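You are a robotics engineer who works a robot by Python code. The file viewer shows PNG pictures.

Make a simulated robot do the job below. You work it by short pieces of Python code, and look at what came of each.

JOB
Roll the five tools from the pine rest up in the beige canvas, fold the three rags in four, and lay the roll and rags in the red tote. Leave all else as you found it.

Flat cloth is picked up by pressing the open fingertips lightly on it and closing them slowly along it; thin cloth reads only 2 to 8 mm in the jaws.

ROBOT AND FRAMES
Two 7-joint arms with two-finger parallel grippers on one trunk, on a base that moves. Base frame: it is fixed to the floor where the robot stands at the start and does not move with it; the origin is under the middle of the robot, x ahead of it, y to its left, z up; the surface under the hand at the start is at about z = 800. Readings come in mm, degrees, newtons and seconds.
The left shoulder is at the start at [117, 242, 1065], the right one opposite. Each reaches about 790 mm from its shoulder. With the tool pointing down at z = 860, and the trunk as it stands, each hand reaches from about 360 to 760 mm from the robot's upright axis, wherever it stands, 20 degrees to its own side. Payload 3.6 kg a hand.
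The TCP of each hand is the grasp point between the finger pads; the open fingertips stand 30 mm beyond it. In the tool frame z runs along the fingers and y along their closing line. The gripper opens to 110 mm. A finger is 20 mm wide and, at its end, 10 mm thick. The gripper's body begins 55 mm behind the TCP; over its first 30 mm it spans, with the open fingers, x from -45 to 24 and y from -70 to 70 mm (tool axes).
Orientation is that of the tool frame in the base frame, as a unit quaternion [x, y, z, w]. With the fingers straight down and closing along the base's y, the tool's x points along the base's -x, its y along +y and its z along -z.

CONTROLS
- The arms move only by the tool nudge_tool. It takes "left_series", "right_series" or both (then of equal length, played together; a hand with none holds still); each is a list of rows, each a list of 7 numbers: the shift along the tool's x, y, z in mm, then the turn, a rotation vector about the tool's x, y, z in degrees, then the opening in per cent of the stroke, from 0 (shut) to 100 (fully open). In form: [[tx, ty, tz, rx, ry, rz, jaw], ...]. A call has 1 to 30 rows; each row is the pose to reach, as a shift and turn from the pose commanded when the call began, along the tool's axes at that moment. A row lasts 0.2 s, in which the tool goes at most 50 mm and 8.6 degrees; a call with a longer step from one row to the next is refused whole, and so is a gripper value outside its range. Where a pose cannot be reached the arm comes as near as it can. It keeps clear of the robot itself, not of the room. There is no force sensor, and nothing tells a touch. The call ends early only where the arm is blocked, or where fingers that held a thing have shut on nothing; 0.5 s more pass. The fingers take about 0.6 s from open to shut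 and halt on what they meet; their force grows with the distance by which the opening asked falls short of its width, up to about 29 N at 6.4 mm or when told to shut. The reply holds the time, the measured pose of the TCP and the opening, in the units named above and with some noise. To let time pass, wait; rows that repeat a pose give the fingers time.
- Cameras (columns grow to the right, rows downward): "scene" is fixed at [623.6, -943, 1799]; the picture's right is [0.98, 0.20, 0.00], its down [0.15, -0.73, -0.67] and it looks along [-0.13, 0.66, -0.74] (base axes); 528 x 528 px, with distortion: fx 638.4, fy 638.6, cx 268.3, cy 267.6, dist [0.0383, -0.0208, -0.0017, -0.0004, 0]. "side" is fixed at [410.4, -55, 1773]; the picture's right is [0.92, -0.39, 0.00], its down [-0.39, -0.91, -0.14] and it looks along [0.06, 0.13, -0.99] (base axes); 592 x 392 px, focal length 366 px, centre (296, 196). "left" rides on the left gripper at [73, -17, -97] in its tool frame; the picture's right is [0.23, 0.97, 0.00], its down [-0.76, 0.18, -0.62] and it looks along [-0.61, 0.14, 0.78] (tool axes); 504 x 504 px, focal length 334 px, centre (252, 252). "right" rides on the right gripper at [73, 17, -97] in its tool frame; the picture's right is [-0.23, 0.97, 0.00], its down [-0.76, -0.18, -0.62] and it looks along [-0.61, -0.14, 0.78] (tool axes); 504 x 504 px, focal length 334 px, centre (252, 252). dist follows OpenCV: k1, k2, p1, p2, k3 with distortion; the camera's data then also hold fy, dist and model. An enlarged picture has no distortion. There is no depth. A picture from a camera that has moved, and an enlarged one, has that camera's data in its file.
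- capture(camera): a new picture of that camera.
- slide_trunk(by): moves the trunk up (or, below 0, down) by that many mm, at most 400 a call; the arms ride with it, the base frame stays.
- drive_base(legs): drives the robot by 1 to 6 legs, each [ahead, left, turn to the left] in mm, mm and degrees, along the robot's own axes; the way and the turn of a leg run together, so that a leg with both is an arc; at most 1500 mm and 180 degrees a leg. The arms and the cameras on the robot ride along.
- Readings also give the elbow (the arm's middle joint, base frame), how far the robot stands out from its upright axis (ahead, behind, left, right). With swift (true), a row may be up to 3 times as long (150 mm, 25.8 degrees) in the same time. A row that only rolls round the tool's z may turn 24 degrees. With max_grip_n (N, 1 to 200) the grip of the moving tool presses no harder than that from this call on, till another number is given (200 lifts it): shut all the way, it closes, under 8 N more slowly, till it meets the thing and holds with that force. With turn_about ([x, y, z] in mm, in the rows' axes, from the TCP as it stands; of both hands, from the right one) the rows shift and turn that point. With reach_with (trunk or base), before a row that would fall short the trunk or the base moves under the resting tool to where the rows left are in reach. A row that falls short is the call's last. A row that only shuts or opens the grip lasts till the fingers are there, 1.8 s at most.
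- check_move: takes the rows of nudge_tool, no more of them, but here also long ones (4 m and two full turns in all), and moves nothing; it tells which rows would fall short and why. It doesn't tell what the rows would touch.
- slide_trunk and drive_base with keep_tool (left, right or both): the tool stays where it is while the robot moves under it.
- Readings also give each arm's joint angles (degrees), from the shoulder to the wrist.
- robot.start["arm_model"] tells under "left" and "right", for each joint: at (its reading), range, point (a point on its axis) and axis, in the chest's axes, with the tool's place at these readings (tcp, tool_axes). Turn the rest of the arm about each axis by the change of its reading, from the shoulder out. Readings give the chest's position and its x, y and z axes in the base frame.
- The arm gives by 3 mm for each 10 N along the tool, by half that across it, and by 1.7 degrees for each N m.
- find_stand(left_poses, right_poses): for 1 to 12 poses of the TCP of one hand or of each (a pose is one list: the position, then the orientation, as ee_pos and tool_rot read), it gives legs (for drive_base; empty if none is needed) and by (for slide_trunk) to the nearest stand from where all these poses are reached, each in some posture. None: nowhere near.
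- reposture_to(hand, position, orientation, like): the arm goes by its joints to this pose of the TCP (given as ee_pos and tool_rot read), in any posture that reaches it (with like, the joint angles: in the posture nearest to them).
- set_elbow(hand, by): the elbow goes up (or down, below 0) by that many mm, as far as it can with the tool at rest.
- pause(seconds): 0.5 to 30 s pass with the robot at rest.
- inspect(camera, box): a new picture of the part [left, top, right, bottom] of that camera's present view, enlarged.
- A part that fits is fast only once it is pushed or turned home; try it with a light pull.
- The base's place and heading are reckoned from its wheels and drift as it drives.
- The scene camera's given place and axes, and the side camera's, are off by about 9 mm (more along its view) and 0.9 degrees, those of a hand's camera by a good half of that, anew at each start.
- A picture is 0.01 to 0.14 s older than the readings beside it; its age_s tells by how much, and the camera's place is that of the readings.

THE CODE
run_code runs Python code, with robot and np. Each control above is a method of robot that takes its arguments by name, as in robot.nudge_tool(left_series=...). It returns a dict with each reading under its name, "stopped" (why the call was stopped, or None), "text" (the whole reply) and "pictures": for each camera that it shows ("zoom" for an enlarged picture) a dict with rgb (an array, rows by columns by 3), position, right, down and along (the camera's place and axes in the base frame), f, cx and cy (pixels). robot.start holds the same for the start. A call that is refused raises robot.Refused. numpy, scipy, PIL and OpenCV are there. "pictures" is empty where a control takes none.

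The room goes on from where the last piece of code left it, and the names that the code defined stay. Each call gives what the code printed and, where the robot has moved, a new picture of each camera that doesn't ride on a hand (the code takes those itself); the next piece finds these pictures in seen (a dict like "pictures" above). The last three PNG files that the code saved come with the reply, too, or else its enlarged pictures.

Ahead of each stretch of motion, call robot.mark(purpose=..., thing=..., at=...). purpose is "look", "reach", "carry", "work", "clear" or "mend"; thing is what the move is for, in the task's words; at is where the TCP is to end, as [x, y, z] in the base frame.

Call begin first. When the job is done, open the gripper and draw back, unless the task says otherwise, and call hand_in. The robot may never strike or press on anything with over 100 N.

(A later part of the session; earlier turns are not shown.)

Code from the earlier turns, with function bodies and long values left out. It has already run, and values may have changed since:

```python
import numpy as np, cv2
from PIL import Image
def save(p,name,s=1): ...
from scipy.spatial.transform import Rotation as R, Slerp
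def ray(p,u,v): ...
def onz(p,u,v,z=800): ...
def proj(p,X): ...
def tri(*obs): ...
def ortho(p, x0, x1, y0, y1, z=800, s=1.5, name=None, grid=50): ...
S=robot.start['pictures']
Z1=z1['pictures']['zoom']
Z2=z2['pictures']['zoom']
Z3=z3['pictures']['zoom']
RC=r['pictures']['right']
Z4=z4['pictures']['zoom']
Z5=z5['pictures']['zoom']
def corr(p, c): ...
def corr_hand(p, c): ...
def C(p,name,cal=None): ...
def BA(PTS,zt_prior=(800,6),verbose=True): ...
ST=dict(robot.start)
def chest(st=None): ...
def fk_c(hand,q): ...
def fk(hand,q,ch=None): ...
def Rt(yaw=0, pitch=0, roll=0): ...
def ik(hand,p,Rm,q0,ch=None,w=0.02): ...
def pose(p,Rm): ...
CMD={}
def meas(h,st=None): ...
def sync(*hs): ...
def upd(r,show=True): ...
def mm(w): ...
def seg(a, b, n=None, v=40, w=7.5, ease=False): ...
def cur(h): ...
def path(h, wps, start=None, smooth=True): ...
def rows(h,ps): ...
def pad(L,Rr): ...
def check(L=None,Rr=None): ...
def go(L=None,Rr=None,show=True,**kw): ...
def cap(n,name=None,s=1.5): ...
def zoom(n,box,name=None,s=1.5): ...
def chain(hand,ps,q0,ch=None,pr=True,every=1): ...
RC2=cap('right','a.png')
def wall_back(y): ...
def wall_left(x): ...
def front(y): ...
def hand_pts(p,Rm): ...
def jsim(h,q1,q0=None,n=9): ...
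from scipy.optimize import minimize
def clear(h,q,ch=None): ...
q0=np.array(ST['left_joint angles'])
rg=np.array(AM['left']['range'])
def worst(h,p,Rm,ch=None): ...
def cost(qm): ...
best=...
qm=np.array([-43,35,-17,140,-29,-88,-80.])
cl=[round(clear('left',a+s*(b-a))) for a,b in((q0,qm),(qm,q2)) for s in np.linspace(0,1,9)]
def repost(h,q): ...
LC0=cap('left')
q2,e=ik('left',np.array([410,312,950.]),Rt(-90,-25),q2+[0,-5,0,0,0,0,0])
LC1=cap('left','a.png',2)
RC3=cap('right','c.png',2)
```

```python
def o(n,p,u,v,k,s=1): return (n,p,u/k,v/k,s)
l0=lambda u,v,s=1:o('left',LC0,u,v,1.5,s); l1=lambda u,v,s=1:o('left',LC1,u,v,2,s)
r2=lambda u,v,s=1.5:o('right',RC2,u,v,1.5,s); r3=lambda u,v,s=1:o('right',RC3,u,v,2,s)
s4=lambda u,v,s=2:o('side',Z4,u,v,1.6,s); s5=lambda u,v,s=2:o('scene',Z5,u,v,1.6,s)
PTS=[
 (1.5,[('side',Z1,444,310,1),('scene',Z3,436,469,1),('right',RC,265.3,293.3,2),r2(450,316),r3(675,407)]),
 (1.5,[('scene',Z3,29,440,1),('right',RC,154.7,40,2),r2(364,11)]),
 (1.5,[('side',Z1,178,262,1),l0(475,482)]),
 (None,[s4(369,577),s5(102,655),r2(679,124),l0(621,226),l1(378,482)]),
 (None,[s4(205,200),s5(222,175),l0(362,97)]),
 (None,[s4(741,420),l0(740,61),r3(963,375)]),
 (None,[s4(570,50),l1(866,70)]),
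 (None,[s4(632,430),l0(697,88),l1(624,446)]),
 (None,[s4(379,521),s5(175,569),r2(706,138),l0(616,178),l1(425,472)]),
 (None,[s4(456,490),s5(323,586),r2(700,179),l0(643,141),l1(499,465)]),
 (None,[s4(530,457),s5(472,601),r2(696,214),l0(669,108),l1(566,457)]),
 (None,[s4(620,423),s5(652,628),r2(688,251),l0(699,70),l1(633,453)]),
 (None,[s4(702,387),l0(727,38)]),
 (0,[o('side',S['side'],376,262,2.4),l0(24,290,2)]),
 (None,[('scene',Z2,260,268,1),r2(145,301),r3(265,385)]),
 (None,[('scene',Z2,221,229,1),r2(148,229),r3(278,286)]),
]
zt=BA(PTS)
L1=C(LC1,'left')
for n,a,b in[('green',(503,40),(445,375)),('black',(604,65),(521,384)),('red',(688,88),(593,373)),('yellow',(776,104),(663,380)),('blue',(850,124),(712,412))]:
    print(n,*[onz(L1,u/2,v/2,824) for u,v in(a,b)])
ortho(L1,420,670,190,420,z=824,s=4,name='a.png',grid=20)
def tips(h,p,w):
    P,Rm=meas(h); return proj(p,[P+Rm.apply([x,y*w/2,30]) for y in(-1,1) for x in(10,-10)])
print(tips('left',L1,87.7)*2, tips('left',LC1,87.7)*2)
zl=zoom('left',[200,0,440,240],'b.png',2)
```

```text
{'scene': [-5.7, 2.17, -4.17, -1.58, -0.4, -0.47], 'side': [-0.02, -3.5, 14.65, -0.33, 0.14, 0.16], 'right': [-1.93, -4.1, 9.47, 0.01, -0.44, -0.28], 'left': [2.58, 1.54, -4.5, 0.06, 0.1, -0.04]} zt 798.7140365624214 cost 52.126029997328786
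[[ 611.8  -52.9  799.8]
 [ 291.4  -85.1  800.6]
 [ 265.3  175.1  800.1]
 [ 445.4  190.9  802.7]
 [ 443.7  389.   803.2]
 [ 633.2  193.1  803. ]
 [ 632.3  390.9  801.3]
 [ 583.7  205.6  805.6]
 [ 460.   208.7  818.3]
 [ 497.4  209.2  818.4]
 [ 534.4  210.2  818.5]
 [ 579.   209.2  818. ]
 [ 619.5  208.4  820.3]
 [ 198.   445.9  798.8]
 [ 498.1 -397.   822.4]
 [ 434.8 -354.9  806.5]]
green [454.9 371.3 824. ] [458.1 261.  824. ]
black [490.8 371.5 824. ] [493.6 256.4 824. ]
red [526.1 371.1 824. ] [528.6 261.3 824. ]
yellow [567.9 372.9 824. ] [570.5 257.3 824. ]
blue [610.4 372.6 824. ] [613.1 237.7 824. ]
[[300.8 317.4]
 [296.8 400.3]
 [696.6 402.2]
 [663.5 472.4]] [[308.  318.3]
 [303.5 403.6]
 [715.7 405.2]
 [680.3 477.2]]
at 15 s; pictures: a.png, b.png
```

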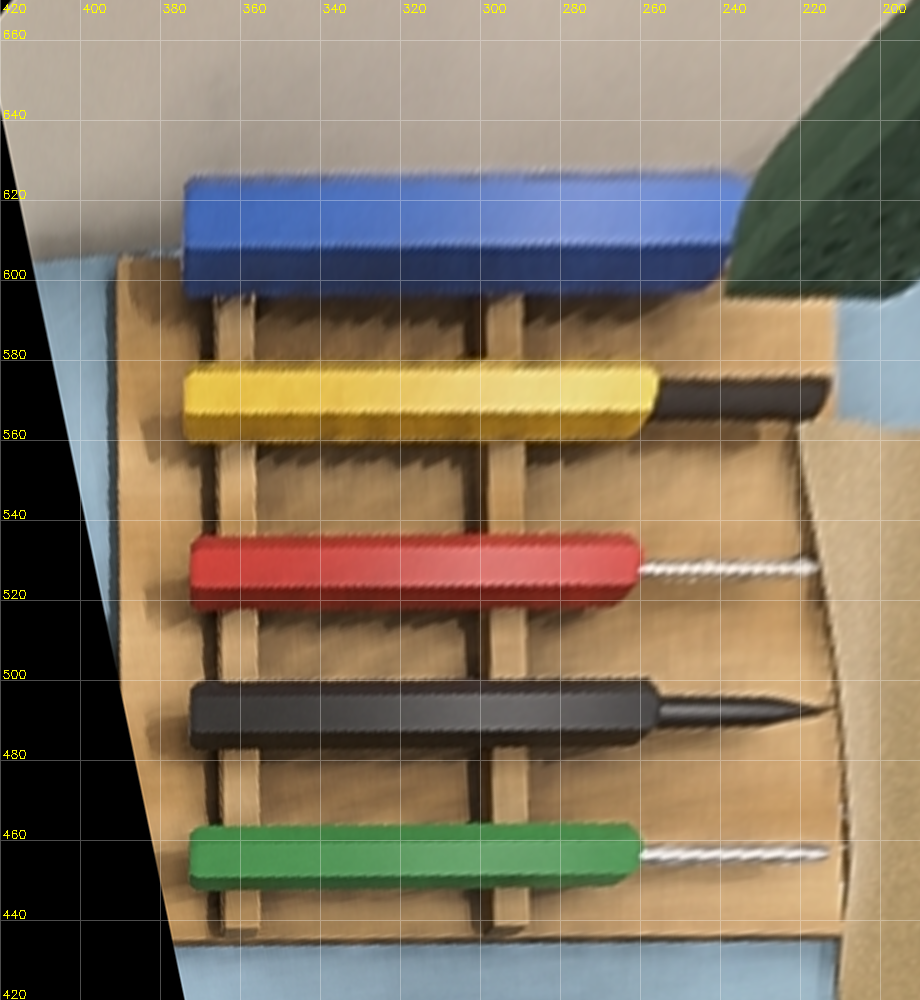

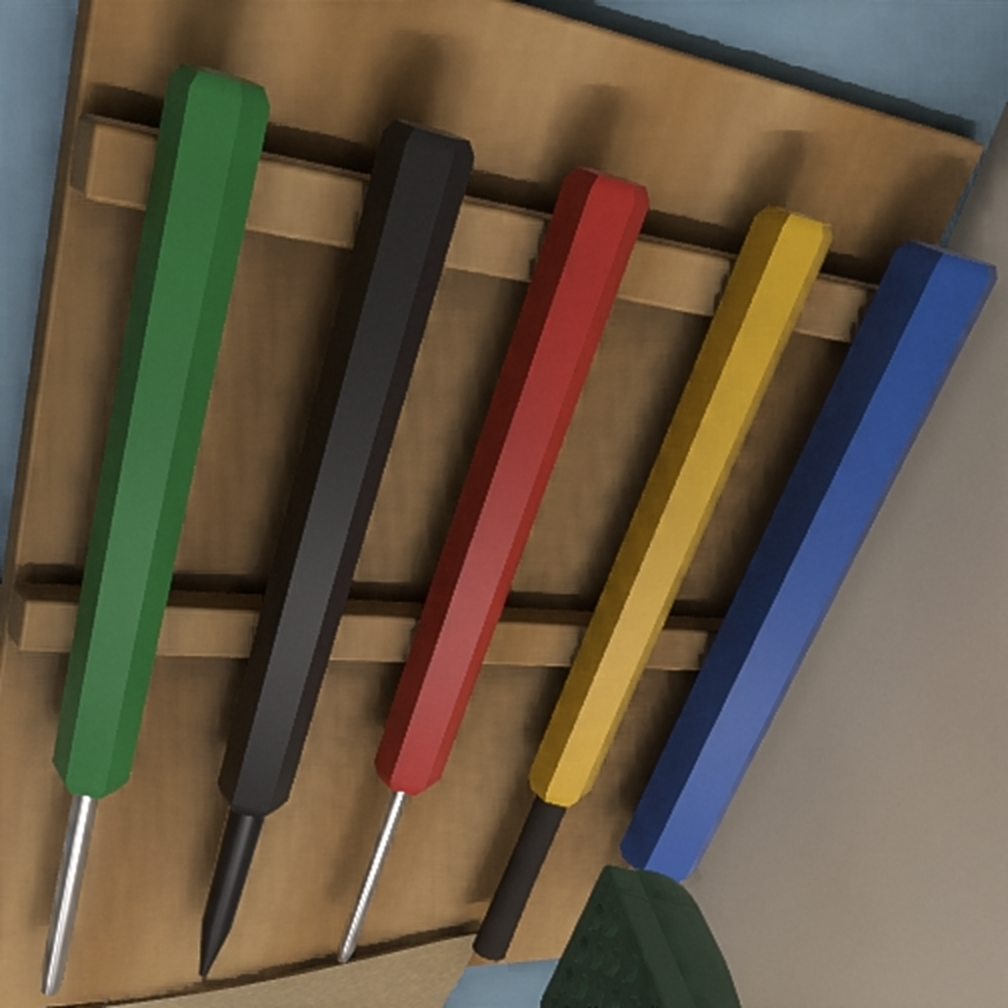

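```python
def tcp_for(c,Rm,past):
    # TCP so that the fingertips end 'past' mm beyond point c
    return np.array(c,float)-(30-past)*Rm.apply([0,0,1])
def back(p,Rm,d): return p-d*Rm.apply([0,0,1])
Rg=Rt(-90,-20); pg=tcp_for([459,320,818.5],Rg,6)
L=path('left',[(back(pg,Rg,25),Rg,28,4)])
robot.mark(purpose='reach',thing='green tool',at=pg.tolist())
go(L)
LC2=cap('left'); L2=C(LC2,'left')
def mark_img(p,pts,name,s=2,col=(255,0,255)):
    im=cv2.resize(p['rgb'].astype(np.uint8),None,fx=s,fy=s,interpolation=cv2.INTER_CUBIC)
    for u,v in proj(p,pts): cv2.circle(im,(int(u*s),int(v*s)),3,col,-1)
    Image.fromarray(im).save(name)
P,Rm=meas('left')
mark_img(L2,[[459,y,818.5] for y in(210,260,300,320,340)]+[[497,y,818.5] for y in(210,260,320)]+[P+Rm.apply([x,y*14,30]) for y in(-1,1) for x in(10,-10)],'a.png')
```

```text
t 16.2 stopped None
  left [442.4 319.6 864.7] err [ 0.2 -0.4  0.2] ang 0.3 w 28.5 q [10, 27, 14, 94, 61, -102, -70] elb [100, 251, 997]
  right [ 348.4 -148.3 1244.6] err [0.  1.2 0.1] ang 0.1 w 110.1 q [125, 16, -91, 105, -94, 108, -126] elb [318, -437, 1424]
at 16 s; pictures: scene, side, a.png
```

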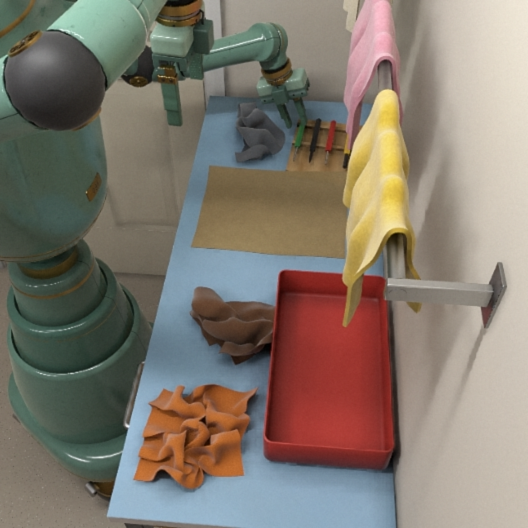

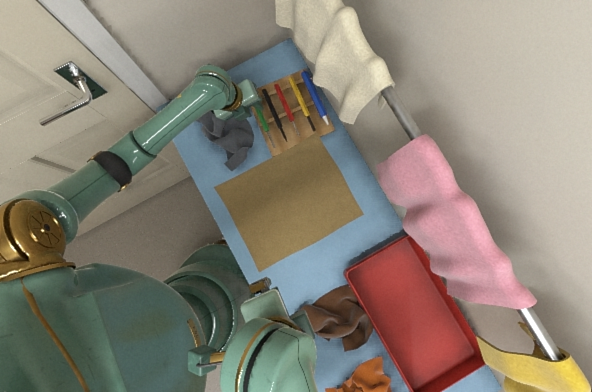

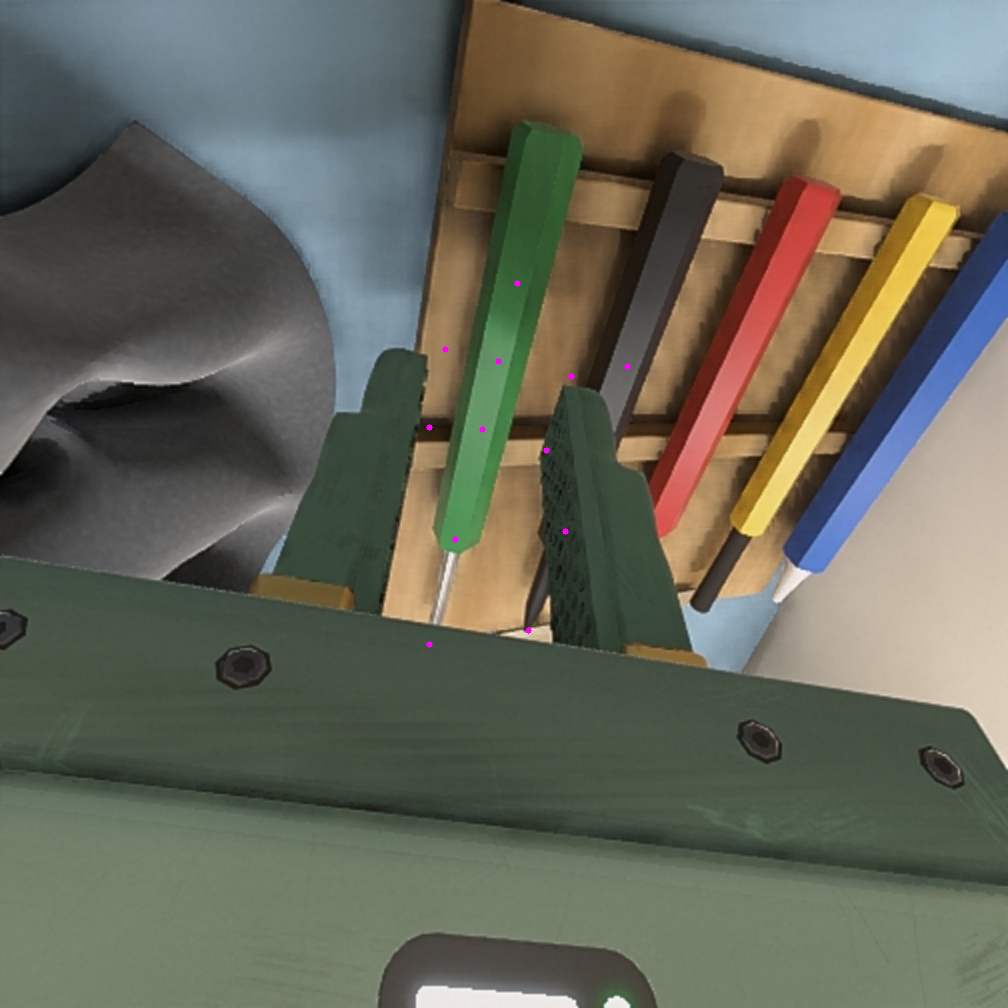

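```python
DX=np.array([2,0,0.5])
U=np.array([np.cos(np.radians(5.7)),np.sin(np.radians(5.7)),0]); V=np.array([-U[1],U[0],0]); EZ=np.array([0,0,1.])
E0=np.array([278.3,45,0])
def cv_(s,v,z): return E0+s*U+v*V+z*EZ
def RT(yaw=0,pitch=0,roll=0,head=5.7): return R.from_euler('z',head,degrees=True)*Rt(yaw,pitch,roll)
pg=tcp_for(np.array([459,320,818.5])+DX,Rg,6)
go(path('left',[(pg,Rg,28,2)],smooth=False))
go(path('left',[(None,None,0,1)]),max_grip_n=12)
Rp=RT(-90,-22)
pp=tcp_for(cv_(114,26,811),Rp,6)
robot.mark(purpose='carry',thing='green tool',at=pp.tolist())
L=path('left',[(pg+[-4,-5,35],Rg,0,2),((pg+pp)/2+[25,20,62],Rp,0,3),(pp+[0,10,40],Rp,0,4),(pp+[0,0,12],Rp,0,1)])
go(L)
LC3=cap('left','a.png',1.5); zoom('side',[200,130,380,280],'b.png')
```

```text
t 17.1 stopped None
  left [453.3 319.4 841.9] err [ 0.5 -0.6  0.3] ang 0.3 w 28.5 q [11, 26, 12, 88, 58, -96, -73] elb [109, 247, 997]
  right [ 348.6 -148.3 1244.5] err [0.2 1.2 0. ] ang 0.1 w 110.1 q [125, 16, -91, 105, -94, 108, -126] elb [318, -437, 1424]
t 18.7 stopped None
  left [452.9 319.7 841.4] err [ 0.1 -0.3 -0.2] ang 0.3 w 12.5 q [11, 26, 12, 88, 58, -96, -73] elb [108, 247, 997]
  right [ 348.4 -148.4 1244.6] err [0.  1.1 0.1] ang 0.1 w 110.1 q [125, 16, -91, 105, -94, 108, -126] elb [318, -437, 1424]
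t 21.1 stopped None
  left [379.2  80.6 845.5] err [-1.  -0.7  0.2] ang 0.5 w 12.2 q [-4, 8, -11, 118, 32, -106, -38] elb [33, 138, 958]
  right [ 348.7 -148.3 1244.5] err [0.3 1.2 0. ] ang 0.0 w 110.1 q [125, 16, -91, 105, -94, 108, -126] elb [318, -437, 1424]
at 21 s; pictures: scene, side, a.png, b.png
```

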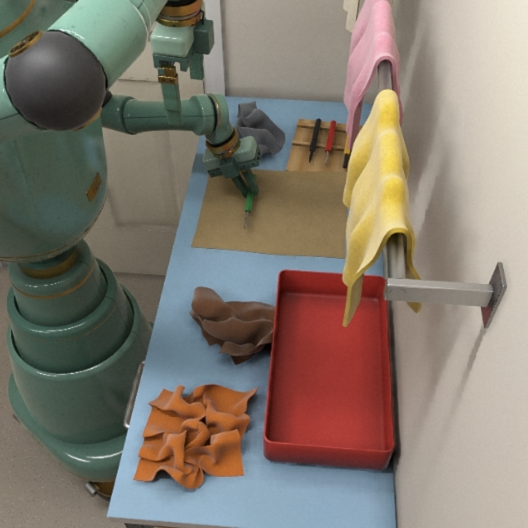

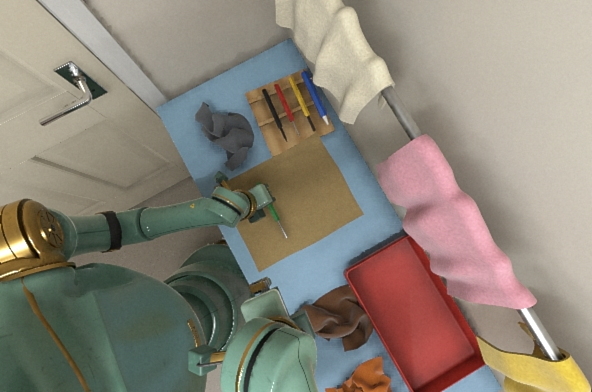

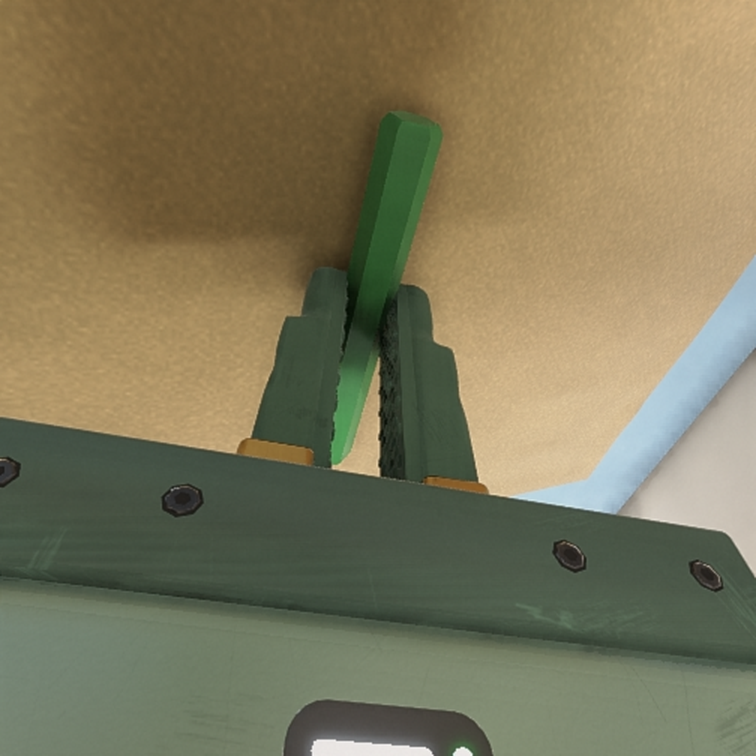

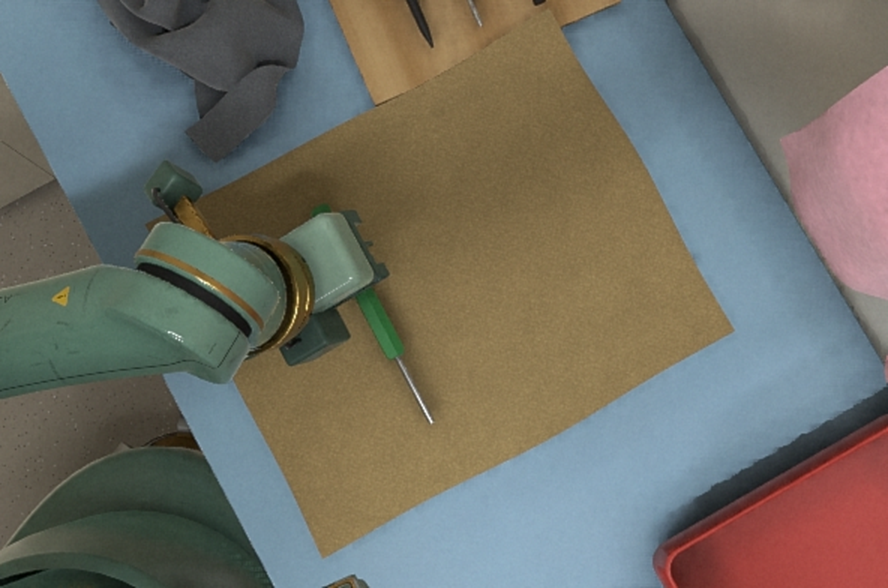

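```python
pp=tcp_for(cv_(114,26,814.5),Rp,6)
go(path('left',[(pp,Rp,0,1)],smooth=False))
robot.mark(purpose='clear',thing='green tool',at=(pp+[0,10,45]).tolist())
go(path('left',[(pp,Rp,20,2),(pp+[-6,3,22],Rp,24,1),(pp+[0,30,55],Rp,28,1)],smooth=False))
LC4=cap('left','a.png',1.5); zoom('scene',[200,150,300,250],'b.png')
```

```text
t 21.8 stopped None
  left [379.4  80.9 837. ] err [-0.8 -0.4  0.2] ang 0.5 w 12.2 q [-4, 8, -12, 117, 32, -104, -39] elb [32, 141, 958]
  right [ 348.6 -148.4 1244.6] err [0.2 1.1 0.1] ang 0.0 w 110.1 q [125, 16, -91, 105, -94, 108, -126] elb [318, -437, 1424]
t 23.3 stopped None
  left [379.2 111.8 891.6] err [-1.   0.5 -0.2] ang 0.5 w 28.2 q [-2, 6, -3, 126, 43, -120, -39] elb [42, 134, 957]
  right [ 348.8 -148.3 1244.2] err [ 0.4  1.2 -0.3] ang 0.0 w 110.1 q [125, 16, -91, 105, -94, 108, -126] elb [318, -437, 1423]
at 23 s; pictures: scene, side, a.png, b.png
```

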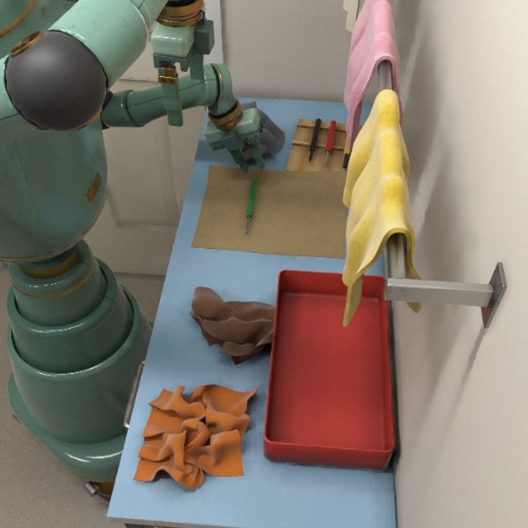

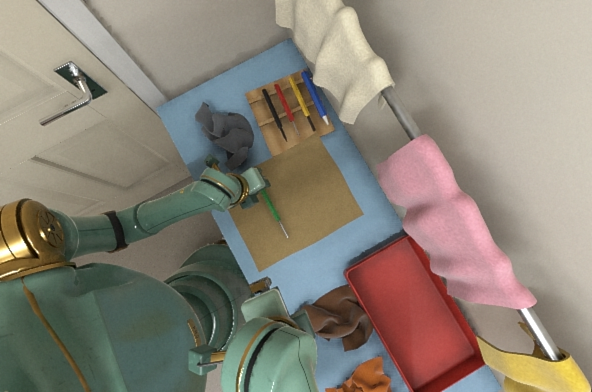

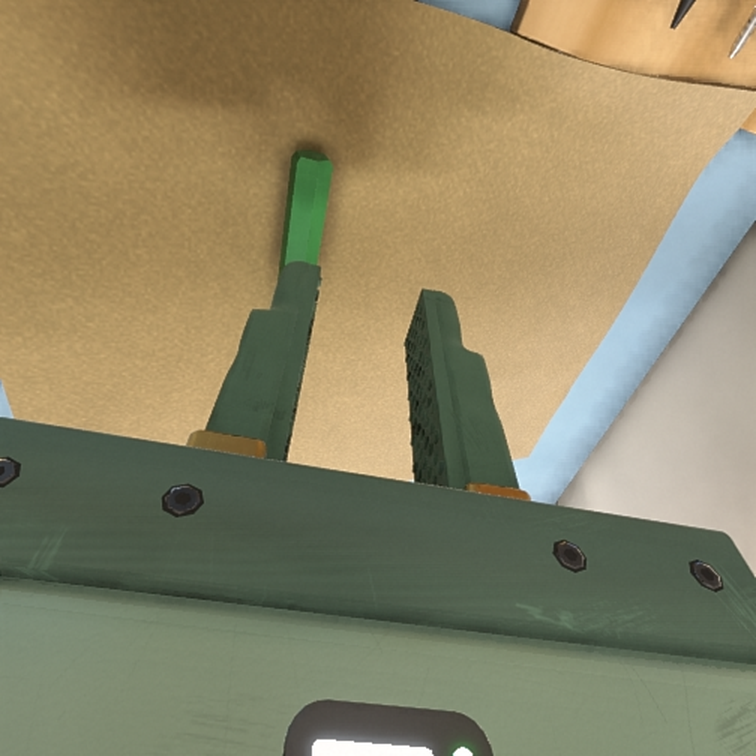

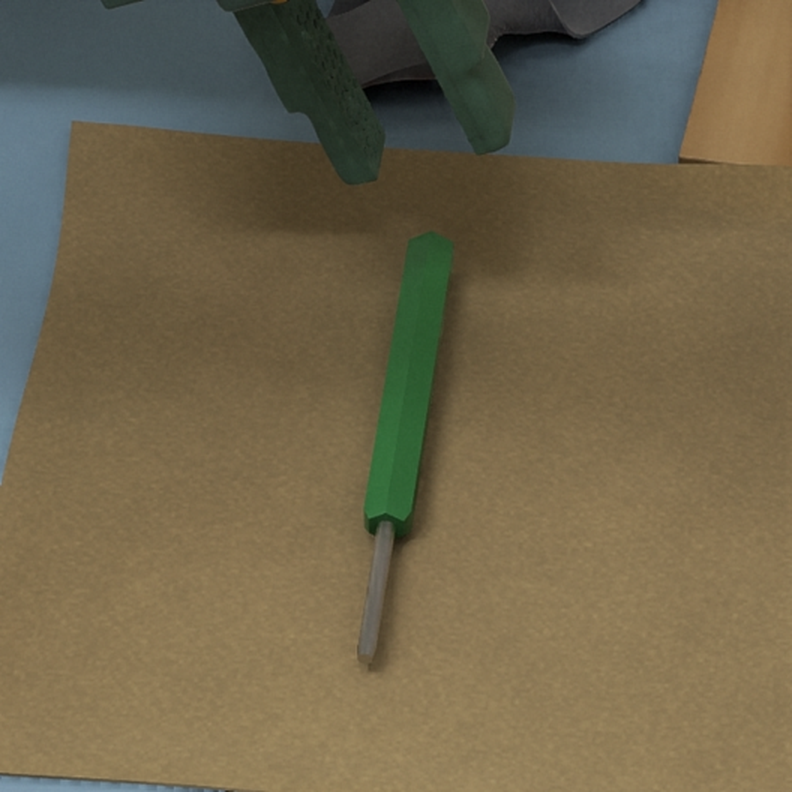

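```python
def sv(X): X=np.array(X)-E0; return np.array([X@U,X@V,X[2]])
L4=C(LC4,'left'); print('green butt',sv(onz(L4,312/1.5,160/1.5,808.5)),sv(onz(L4,301/1.5,262/1.5,808.5)))
zs=C(zoom('scene',[200,150,300,250]),'scene'); print(sv(onz(zs,386/1.5,527/1.5,808.5)),sv(onz(zs,367/1.5,657/1.5,808.5)))
def pick(name,x,pitch=-15,z=818.5,past=6,op=28,y=320,via=None):
    Rg=Rt(-90,pitch); pg=tcp_for(np.array([x,y,z])+DX,Rg,past)
    robot.mark(purpose='reach',thing=name,at=pg.tolist())
    p0=CMD['left'][0]; pre=back(pg,Rg,32)
    mid=(p0+pre)/2; mid[2]=max(p0[2],pre[2])+8
    L=path('left',[(mid,R.concatenate([CMD['left'][1],Rg]).mean(),op,{'v':45}),(pre+[0,-6,4],Rg,op,{'v':45}),(back(pg,Rg,14),Rg,op,1)])+path('left',[(pg,Rg,op,1)],start=(back(pg,Rg,14),Rg,mm(op)),smooth=False)
    go(L,show=False)
    go(path('left',[(None,None,0,1)]),max_grip_n=12)
    return pg,Rg
def carry(name,pg,Rg,s,z,pitch=-15,v=26,past=6,above=12):
    Rp=RT(-90,pitch); pp=tcp_for(cv_(s,v,z),Rp,past)
    robot.mark(purpose='carry',thing=name,at=pp.tolist())
    m=(pg+pp)/2+[20,15,0]; m[2]=max(pg[2],pp[2])+50
    go(path('left',[(pg+[-5,-5,32],Rg,0,2),(m,R.concatenate([Rg,Rp]).mean(),0,{'v':45}),(pp+[0,8,36],Rp,0,{'v':45}),(pp+[0,0,above],Rp,0,1)]))
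    return pp,Rp
pg,Rg=pick('black tool',497)
assert ST['left_gripper_width']>9
pp,Rp=carry('black tool',pg,Rg,98,818)
LC5=cap('left','a.png',1.5); zoom('scene',[200,150,300,250],'b.png')
```

```text
green butt [111.8  78.2 808.5] [113.   39.5 808.5]
[111.3 -37.5 808.5] [111.6 -86.8 808.5]
t 27.0 stopped None
  left [493.1 320.1 841.7] err [ 0.3  0.1 -0.5] ang 0.4 w 13.4 q [23, 26, 8, 75, 56, -101, -73] elb [165, 242, 1012]
  right [ 348.6 -148.3 1244.5] err [0.2 1.2 0. ] ang 0.0 w 110.1 q [125, 16, -91, 105, -94, 108, -126] elb [318, -437, 1423]
t 29.5 stopped None
  left [366.2  79.8 853.1] err [-0.9 -0.2 -0.1] ang 0.5 w 13.4 q [-2, 5, -9, 119, 41, -120, -34] elb [43, 126, 956]
  right [ 348.6 -148.4 1244.5] err [0.2 1.1 0. ] ang 0.1 w 110.1 q [125, 16, -91, 105, -94, 108, -126] elb [318, -437, 1423]
at 29 s; pictures: scene, side, a.png, b.png
```

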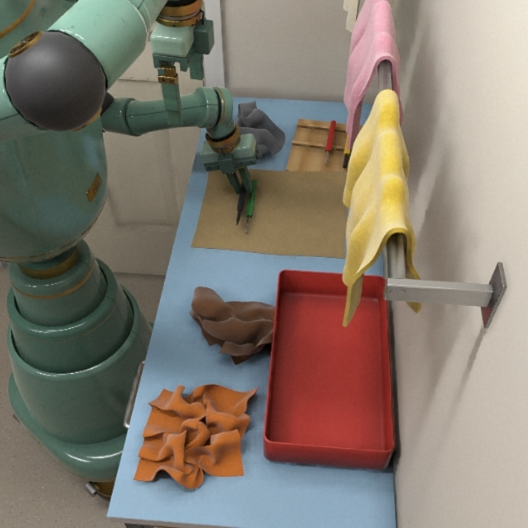

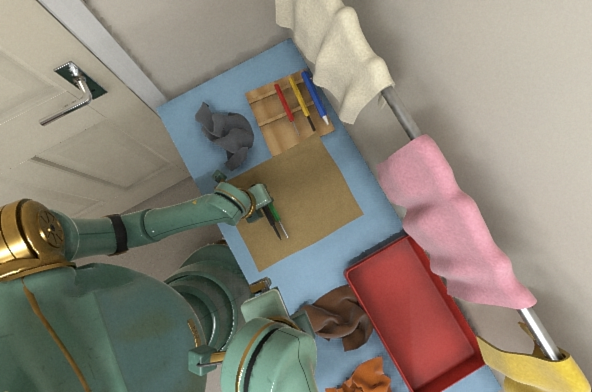

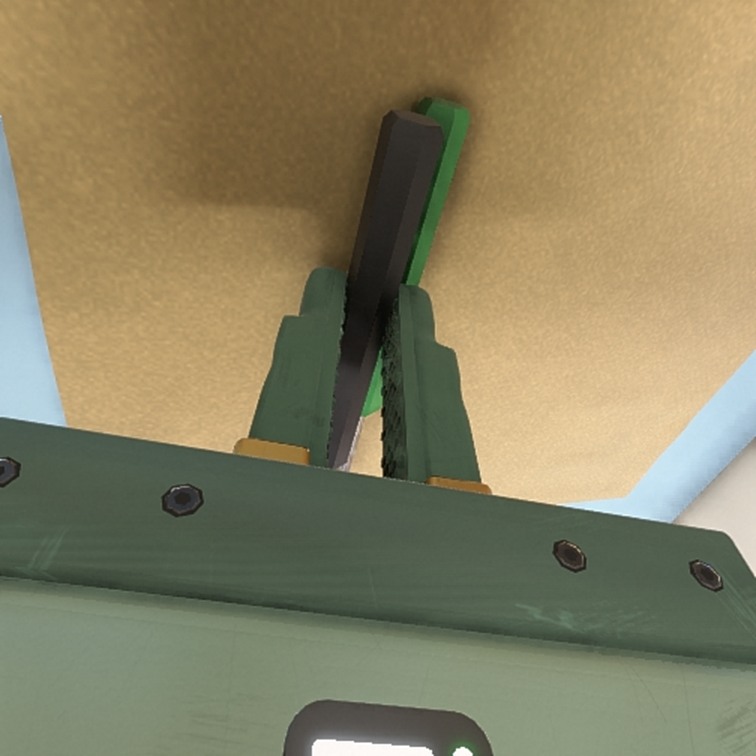

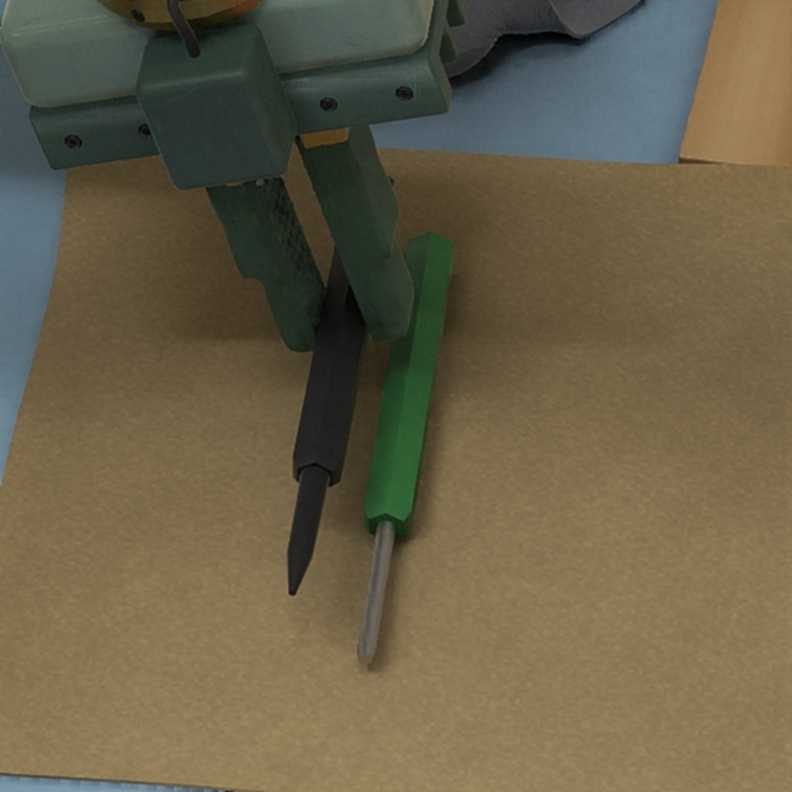

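```python
def put(name,s,z,pitch=-15,v=26,past=6,op=20):
    Rp=RT(-90,pitch); pp=tcp_for(cv_(s,v,z),Rp,past)
    go(path('left',[(pp,Rp,0,1)],smooth=False),show=False)
    robot.mark(purpose='clear',thing=name,at=(pp+[0,25,45]).tolist())
    go(path('left',[(pp,Rp,op,2),(pp+[-4,3,22],Rp,op+3,1),(pp+[6,30,48],Rp,28,1)],smooth=False),show=False)
put('black tool',98.5,819)
zoom('scene',[200,150,300,250],'a.png',1.2)
pg,Rg=pick('red tool',534)
assert ST['left_gripper_width']>9
zs=C(zoom('side',[230,160,320,250]),'side'); ortho(zs,320,440,-60,160,z=809,s=4,name='b.png',grid=20);
```

```text
t 35.4 stopped None
  left [530.2 319.9 842.4] err [ 0.4 -0.1  0.2] ang 0.5 w 13.4 q [32, 25, 5, 64, 53, -96, -76] elb [203, 237, 1030]
  right [ 348.8 -148.3 1244.4] err [ 0.4  1.2 -0.1] ang 0.0 w 110.1 q [125, 16, -91, 105, -94, 108, -126] elb [318, -437, 1423]
at 35 s; pictures: scene, side, a.png, b.png
```

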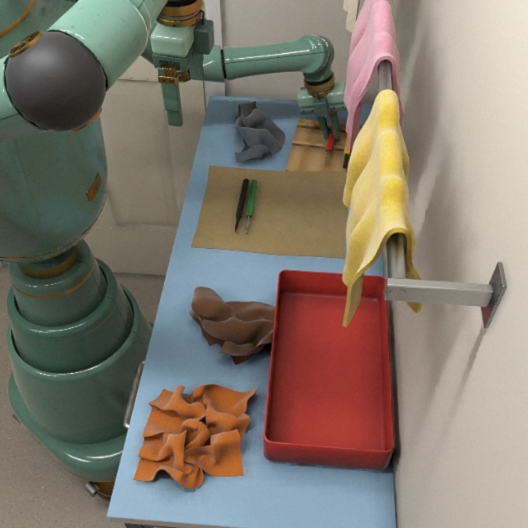

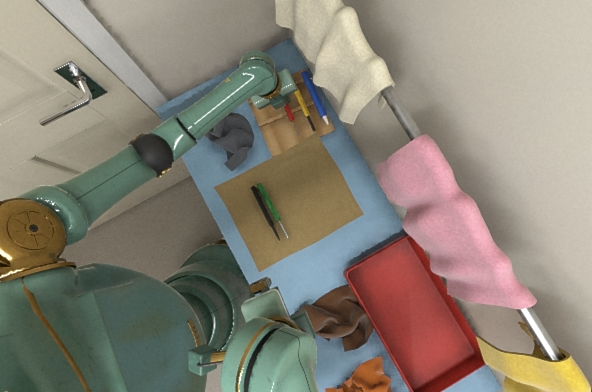

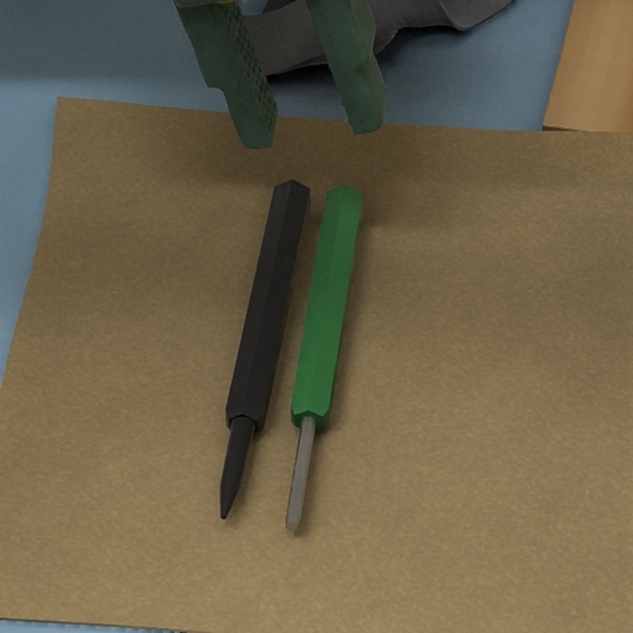

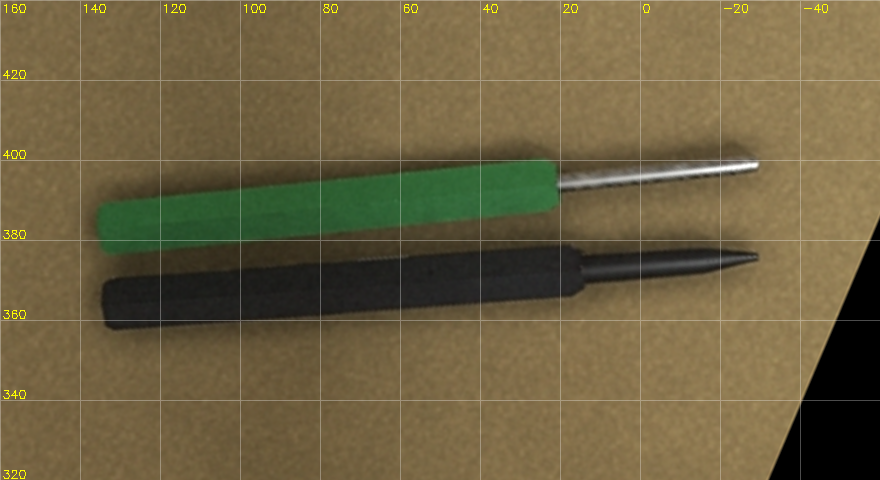

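```python
pp,Rp=carry('red tool',pg,Rg,80.5,819,pitch=-8)
put('red tool',80.5,819.5,pitch=-8)
zoom('scene',[200,150,300,250],'a.png',1.2)
for x,pit in((578.5,-18),(619,-33)):
    Rg_=Rt(-90,pit); p_=tcp_for([x,320,819.5],Rg_,5); H=hand_pts(p_,Rg_.as_matrix())[4:]
    print(x,'wall clearance',(wall_back(H[:,1])-H[:,0]).round(0))
    chain('left',[(p_,Rg_)],[32,25,5,64,53,-96,-76])
L1=C(LC1,'left');L2=C(LC2,'left')
print([onz(L1,u/2,v/2,799) for u,v in[(898,2),(868,60),(672,540),(633,645)]], [onz(L2,u/2,v/2,799) for u,v in[(780,610),(745,670)]])
```

```text
t 38.0 stopped None
  left [351.   78.6 854.6] err [-1.5  0.1 -0.2] ang 0.4 w 13.4 q [0, 1, -6, 119, 48, -134, -30] elb [50, 106, 955]
  right [ 348.5 -148.5 1244.6] err [0.1 1.  0.1] ang 0.0 w 110.1 q [125, 16, -91, 105, -94, 108, -126] elb [318, -437, 1424]
578.5 wall clearance [175. 184.  41.  51. 167. 176.  34.  43. 138. 151.  62.  75.]
[571, 320, 843] e0.0 [40, 24, 1, 51, 49, -86, -82] elb [238, 231, 1054] wr [512, 320, 1024]
619 wall clearance [145. 161.  28.  44. 137. 154.  20.  36. 118. 140.  51.  73.]
[605, 320, 840] e0.0 [38, 24, 2, 50, 47, -64, -93] elb [231, 229, 1047] wr [502, 320, 1000]
[array([634.1, 414.2, 799. ]), array([633. , 394.1, 799. ]), array([666.5, 114.6, 799. ]), array([685.3,  -5.5, 799. ])] [array([661.4, 171.6, 799. ]), array([667.9, 118.8, 799. ])]
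at 40 s; pictures: scene, side, a.png
```

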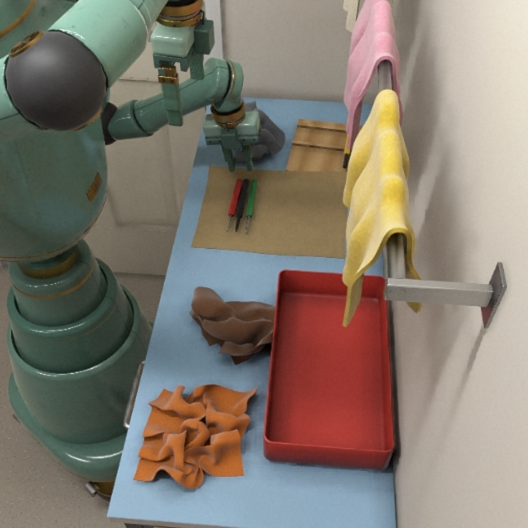

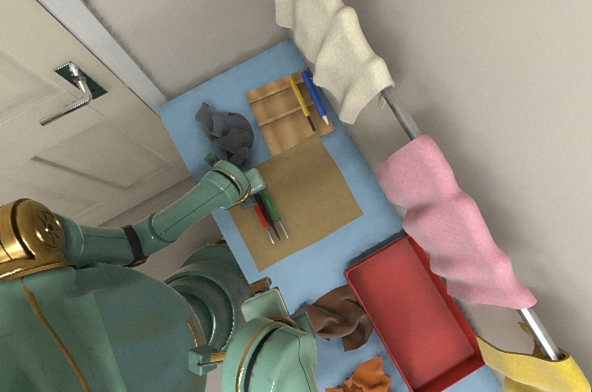

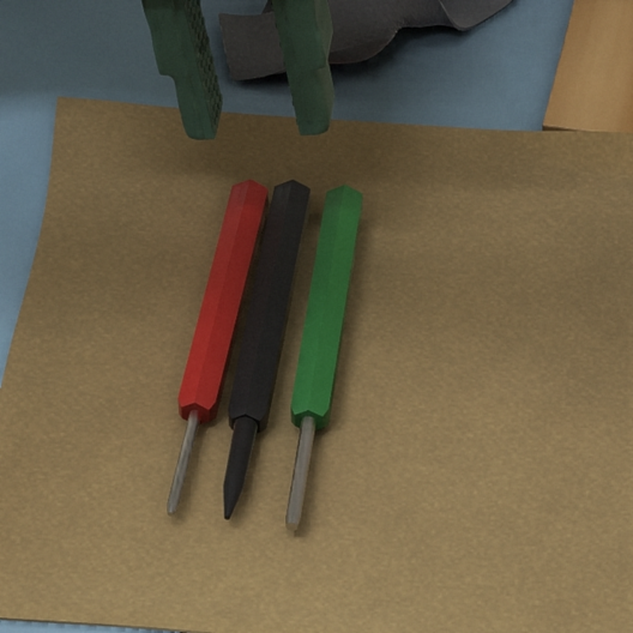

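```python
pg,Rg=pick('yellow tool',578.5,pitch=-18)
assert ST['left_gripper_width']>9
LC6=cap('left','a.png',2)
zs=C(zoom('side',[230,160,320,250]),'side'); ortho(zs,320,440,-60,160,z=809,s=4,name='b.png',grid=20)
L6=C(LC6,'left')
mark_img(L6,[[619,y,821] for y in(210,260,300,320,340)]+[[wall_back(y)-5,y,799] for y in(100,200,300,400)],'a.png')
```

```text
t 43.7 stopped None
  left [573.8 319.3 841.6] err [ 0.7 -0.7 -0.2] ang 0.3 w 13.1 q [41, 24, 0, 50, 49, -85, -83] elb [241, 232, 1057]
  right [ 348.8 -148.2 1244.5] err [0.4 1.3 0. ] ang 0.0 w 110.1 q [125, 16, -91, 105, -94, 108, -126] elb [318, -437, 1424]
at 44 s; pictures: scene, side, b.png, a.png
```

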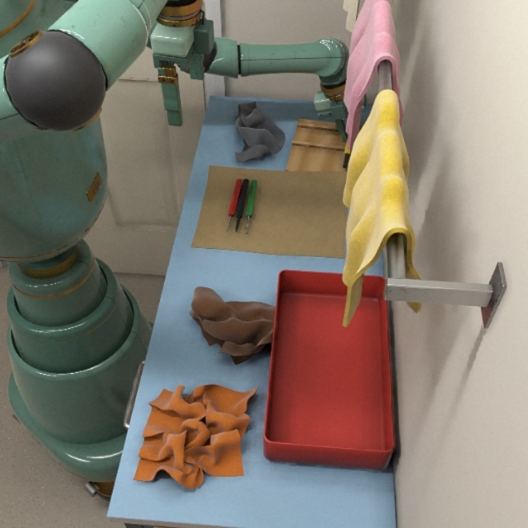

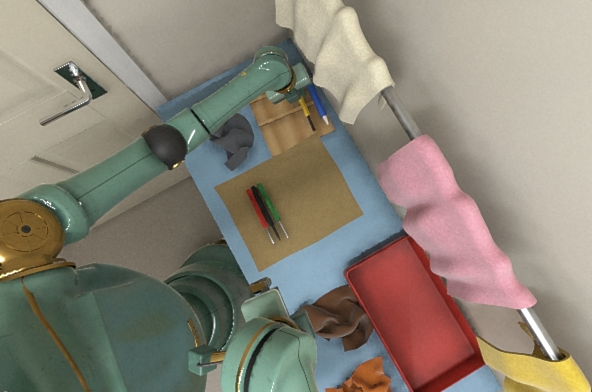

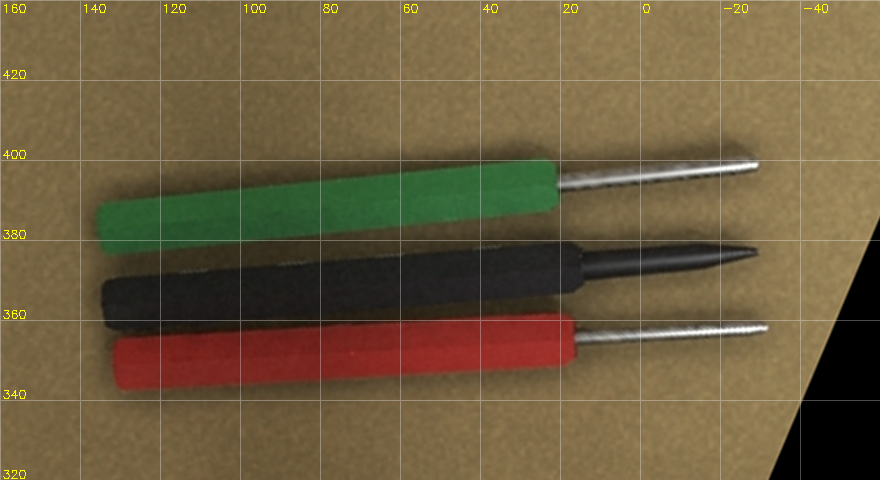

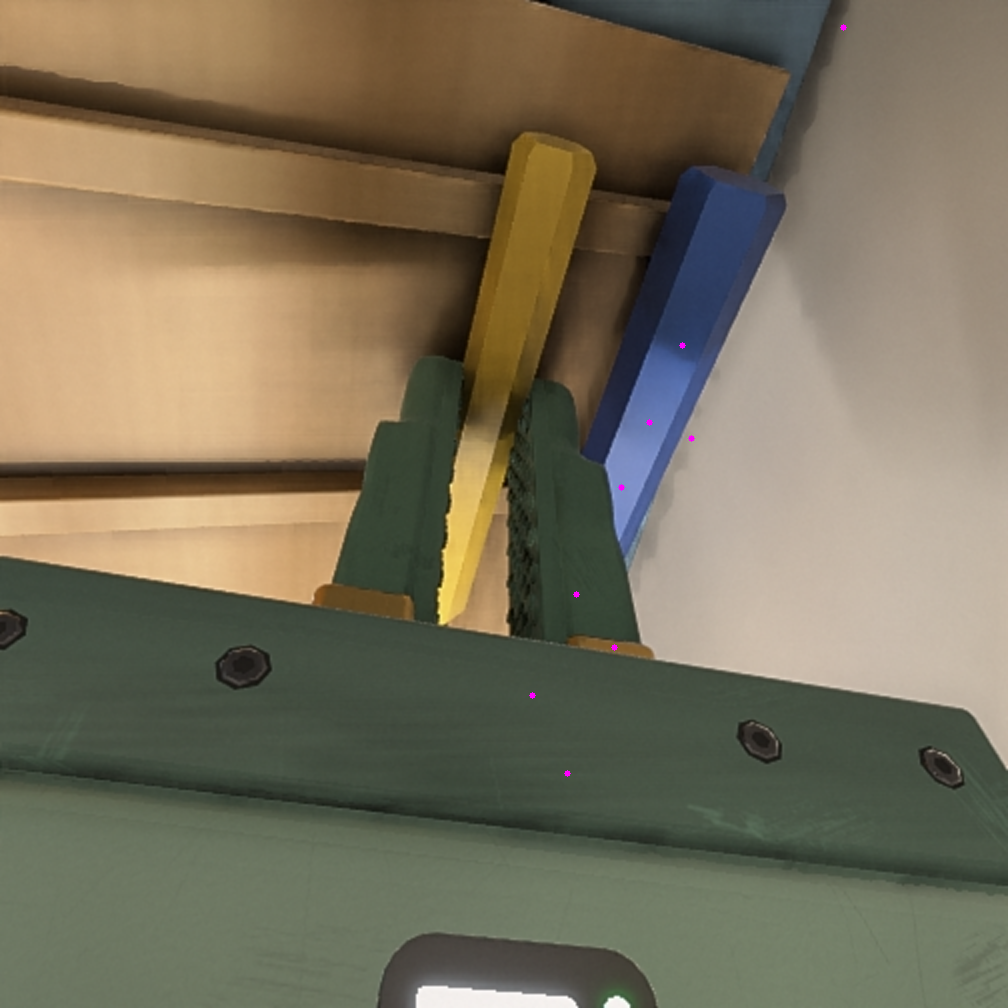

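```python
pp,Rp=carry('yellow tool',pg,Rg,108,825,pitch=-6)
put('yellow tool',108,824.5,pitch=-6,op=19)
zoom('scene',[200,150,300,250],'a.png',1.2)
Rg=Rt(-90,-28); pg=tcp_for(np.array([617.5,316,822])+DX,Rg,5)
robot.mark(purpose='reach',thing='blue tool',at=pg.tolist())
p0=CMD['left'][0]; pre=back(pg,Rg,24)
mid=(p0+pre)/2; mid[2]=p0[2]+2
L=path('left',[(mid,Rt(-88,-18),34,{'v':45}),(back(pg,Rg,45),Rg,34,{'v':45}),(pre,Rg,34,1)])
check(L); go(L)
LC7=cap('left'); L7=C(LC7,'left')
mark_img(L7,[[617.5,y,822] for y in(210,260,300,320,340)]+[[wall_back(y)-10,y,799] for y in(100,200,300,400)],'b.png')
zs=C(zoom('side',[230,160,320,250]),'side'); ortho(zs,320,440,-60,160,z=815,s=4,name='c.png',grid=20);
```

```text
t 46.3 stopped None
  left [379.9  81.8 860.2] err [-0.8  0.5 -0.7] ang 0.4 w 13.1 q [6, -2, -3, 113, 51, -139, -29] elb [86, 92, 957]
  right [ 348.6 -148.6 1244.5] err [0.2 0.9 0. ] ang 0.1 w 110.1 q [125, 16, -91, 105, -94, 108, -126] elb [318, -437, 1423]
check: every row is in reach
t 50.9 stopped None
  left [595.9 315.7 865.7] err [-0.6 -0.3 -0.1] ang 0.3 w 34.9 q [38, 24, 2, 57, 49, -78, -84] elb [230, 233, 1047]
  right [ 348.5 -148.2 1244.6] err [0.1 1.3 0.1] ang 0.0 w 110.1 q [125, 16, -91, 105, -94, 108, -126] elb [318, -437, 1423]
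at 51 s; pictures: scene, side, a.png, b.png, c.png
```

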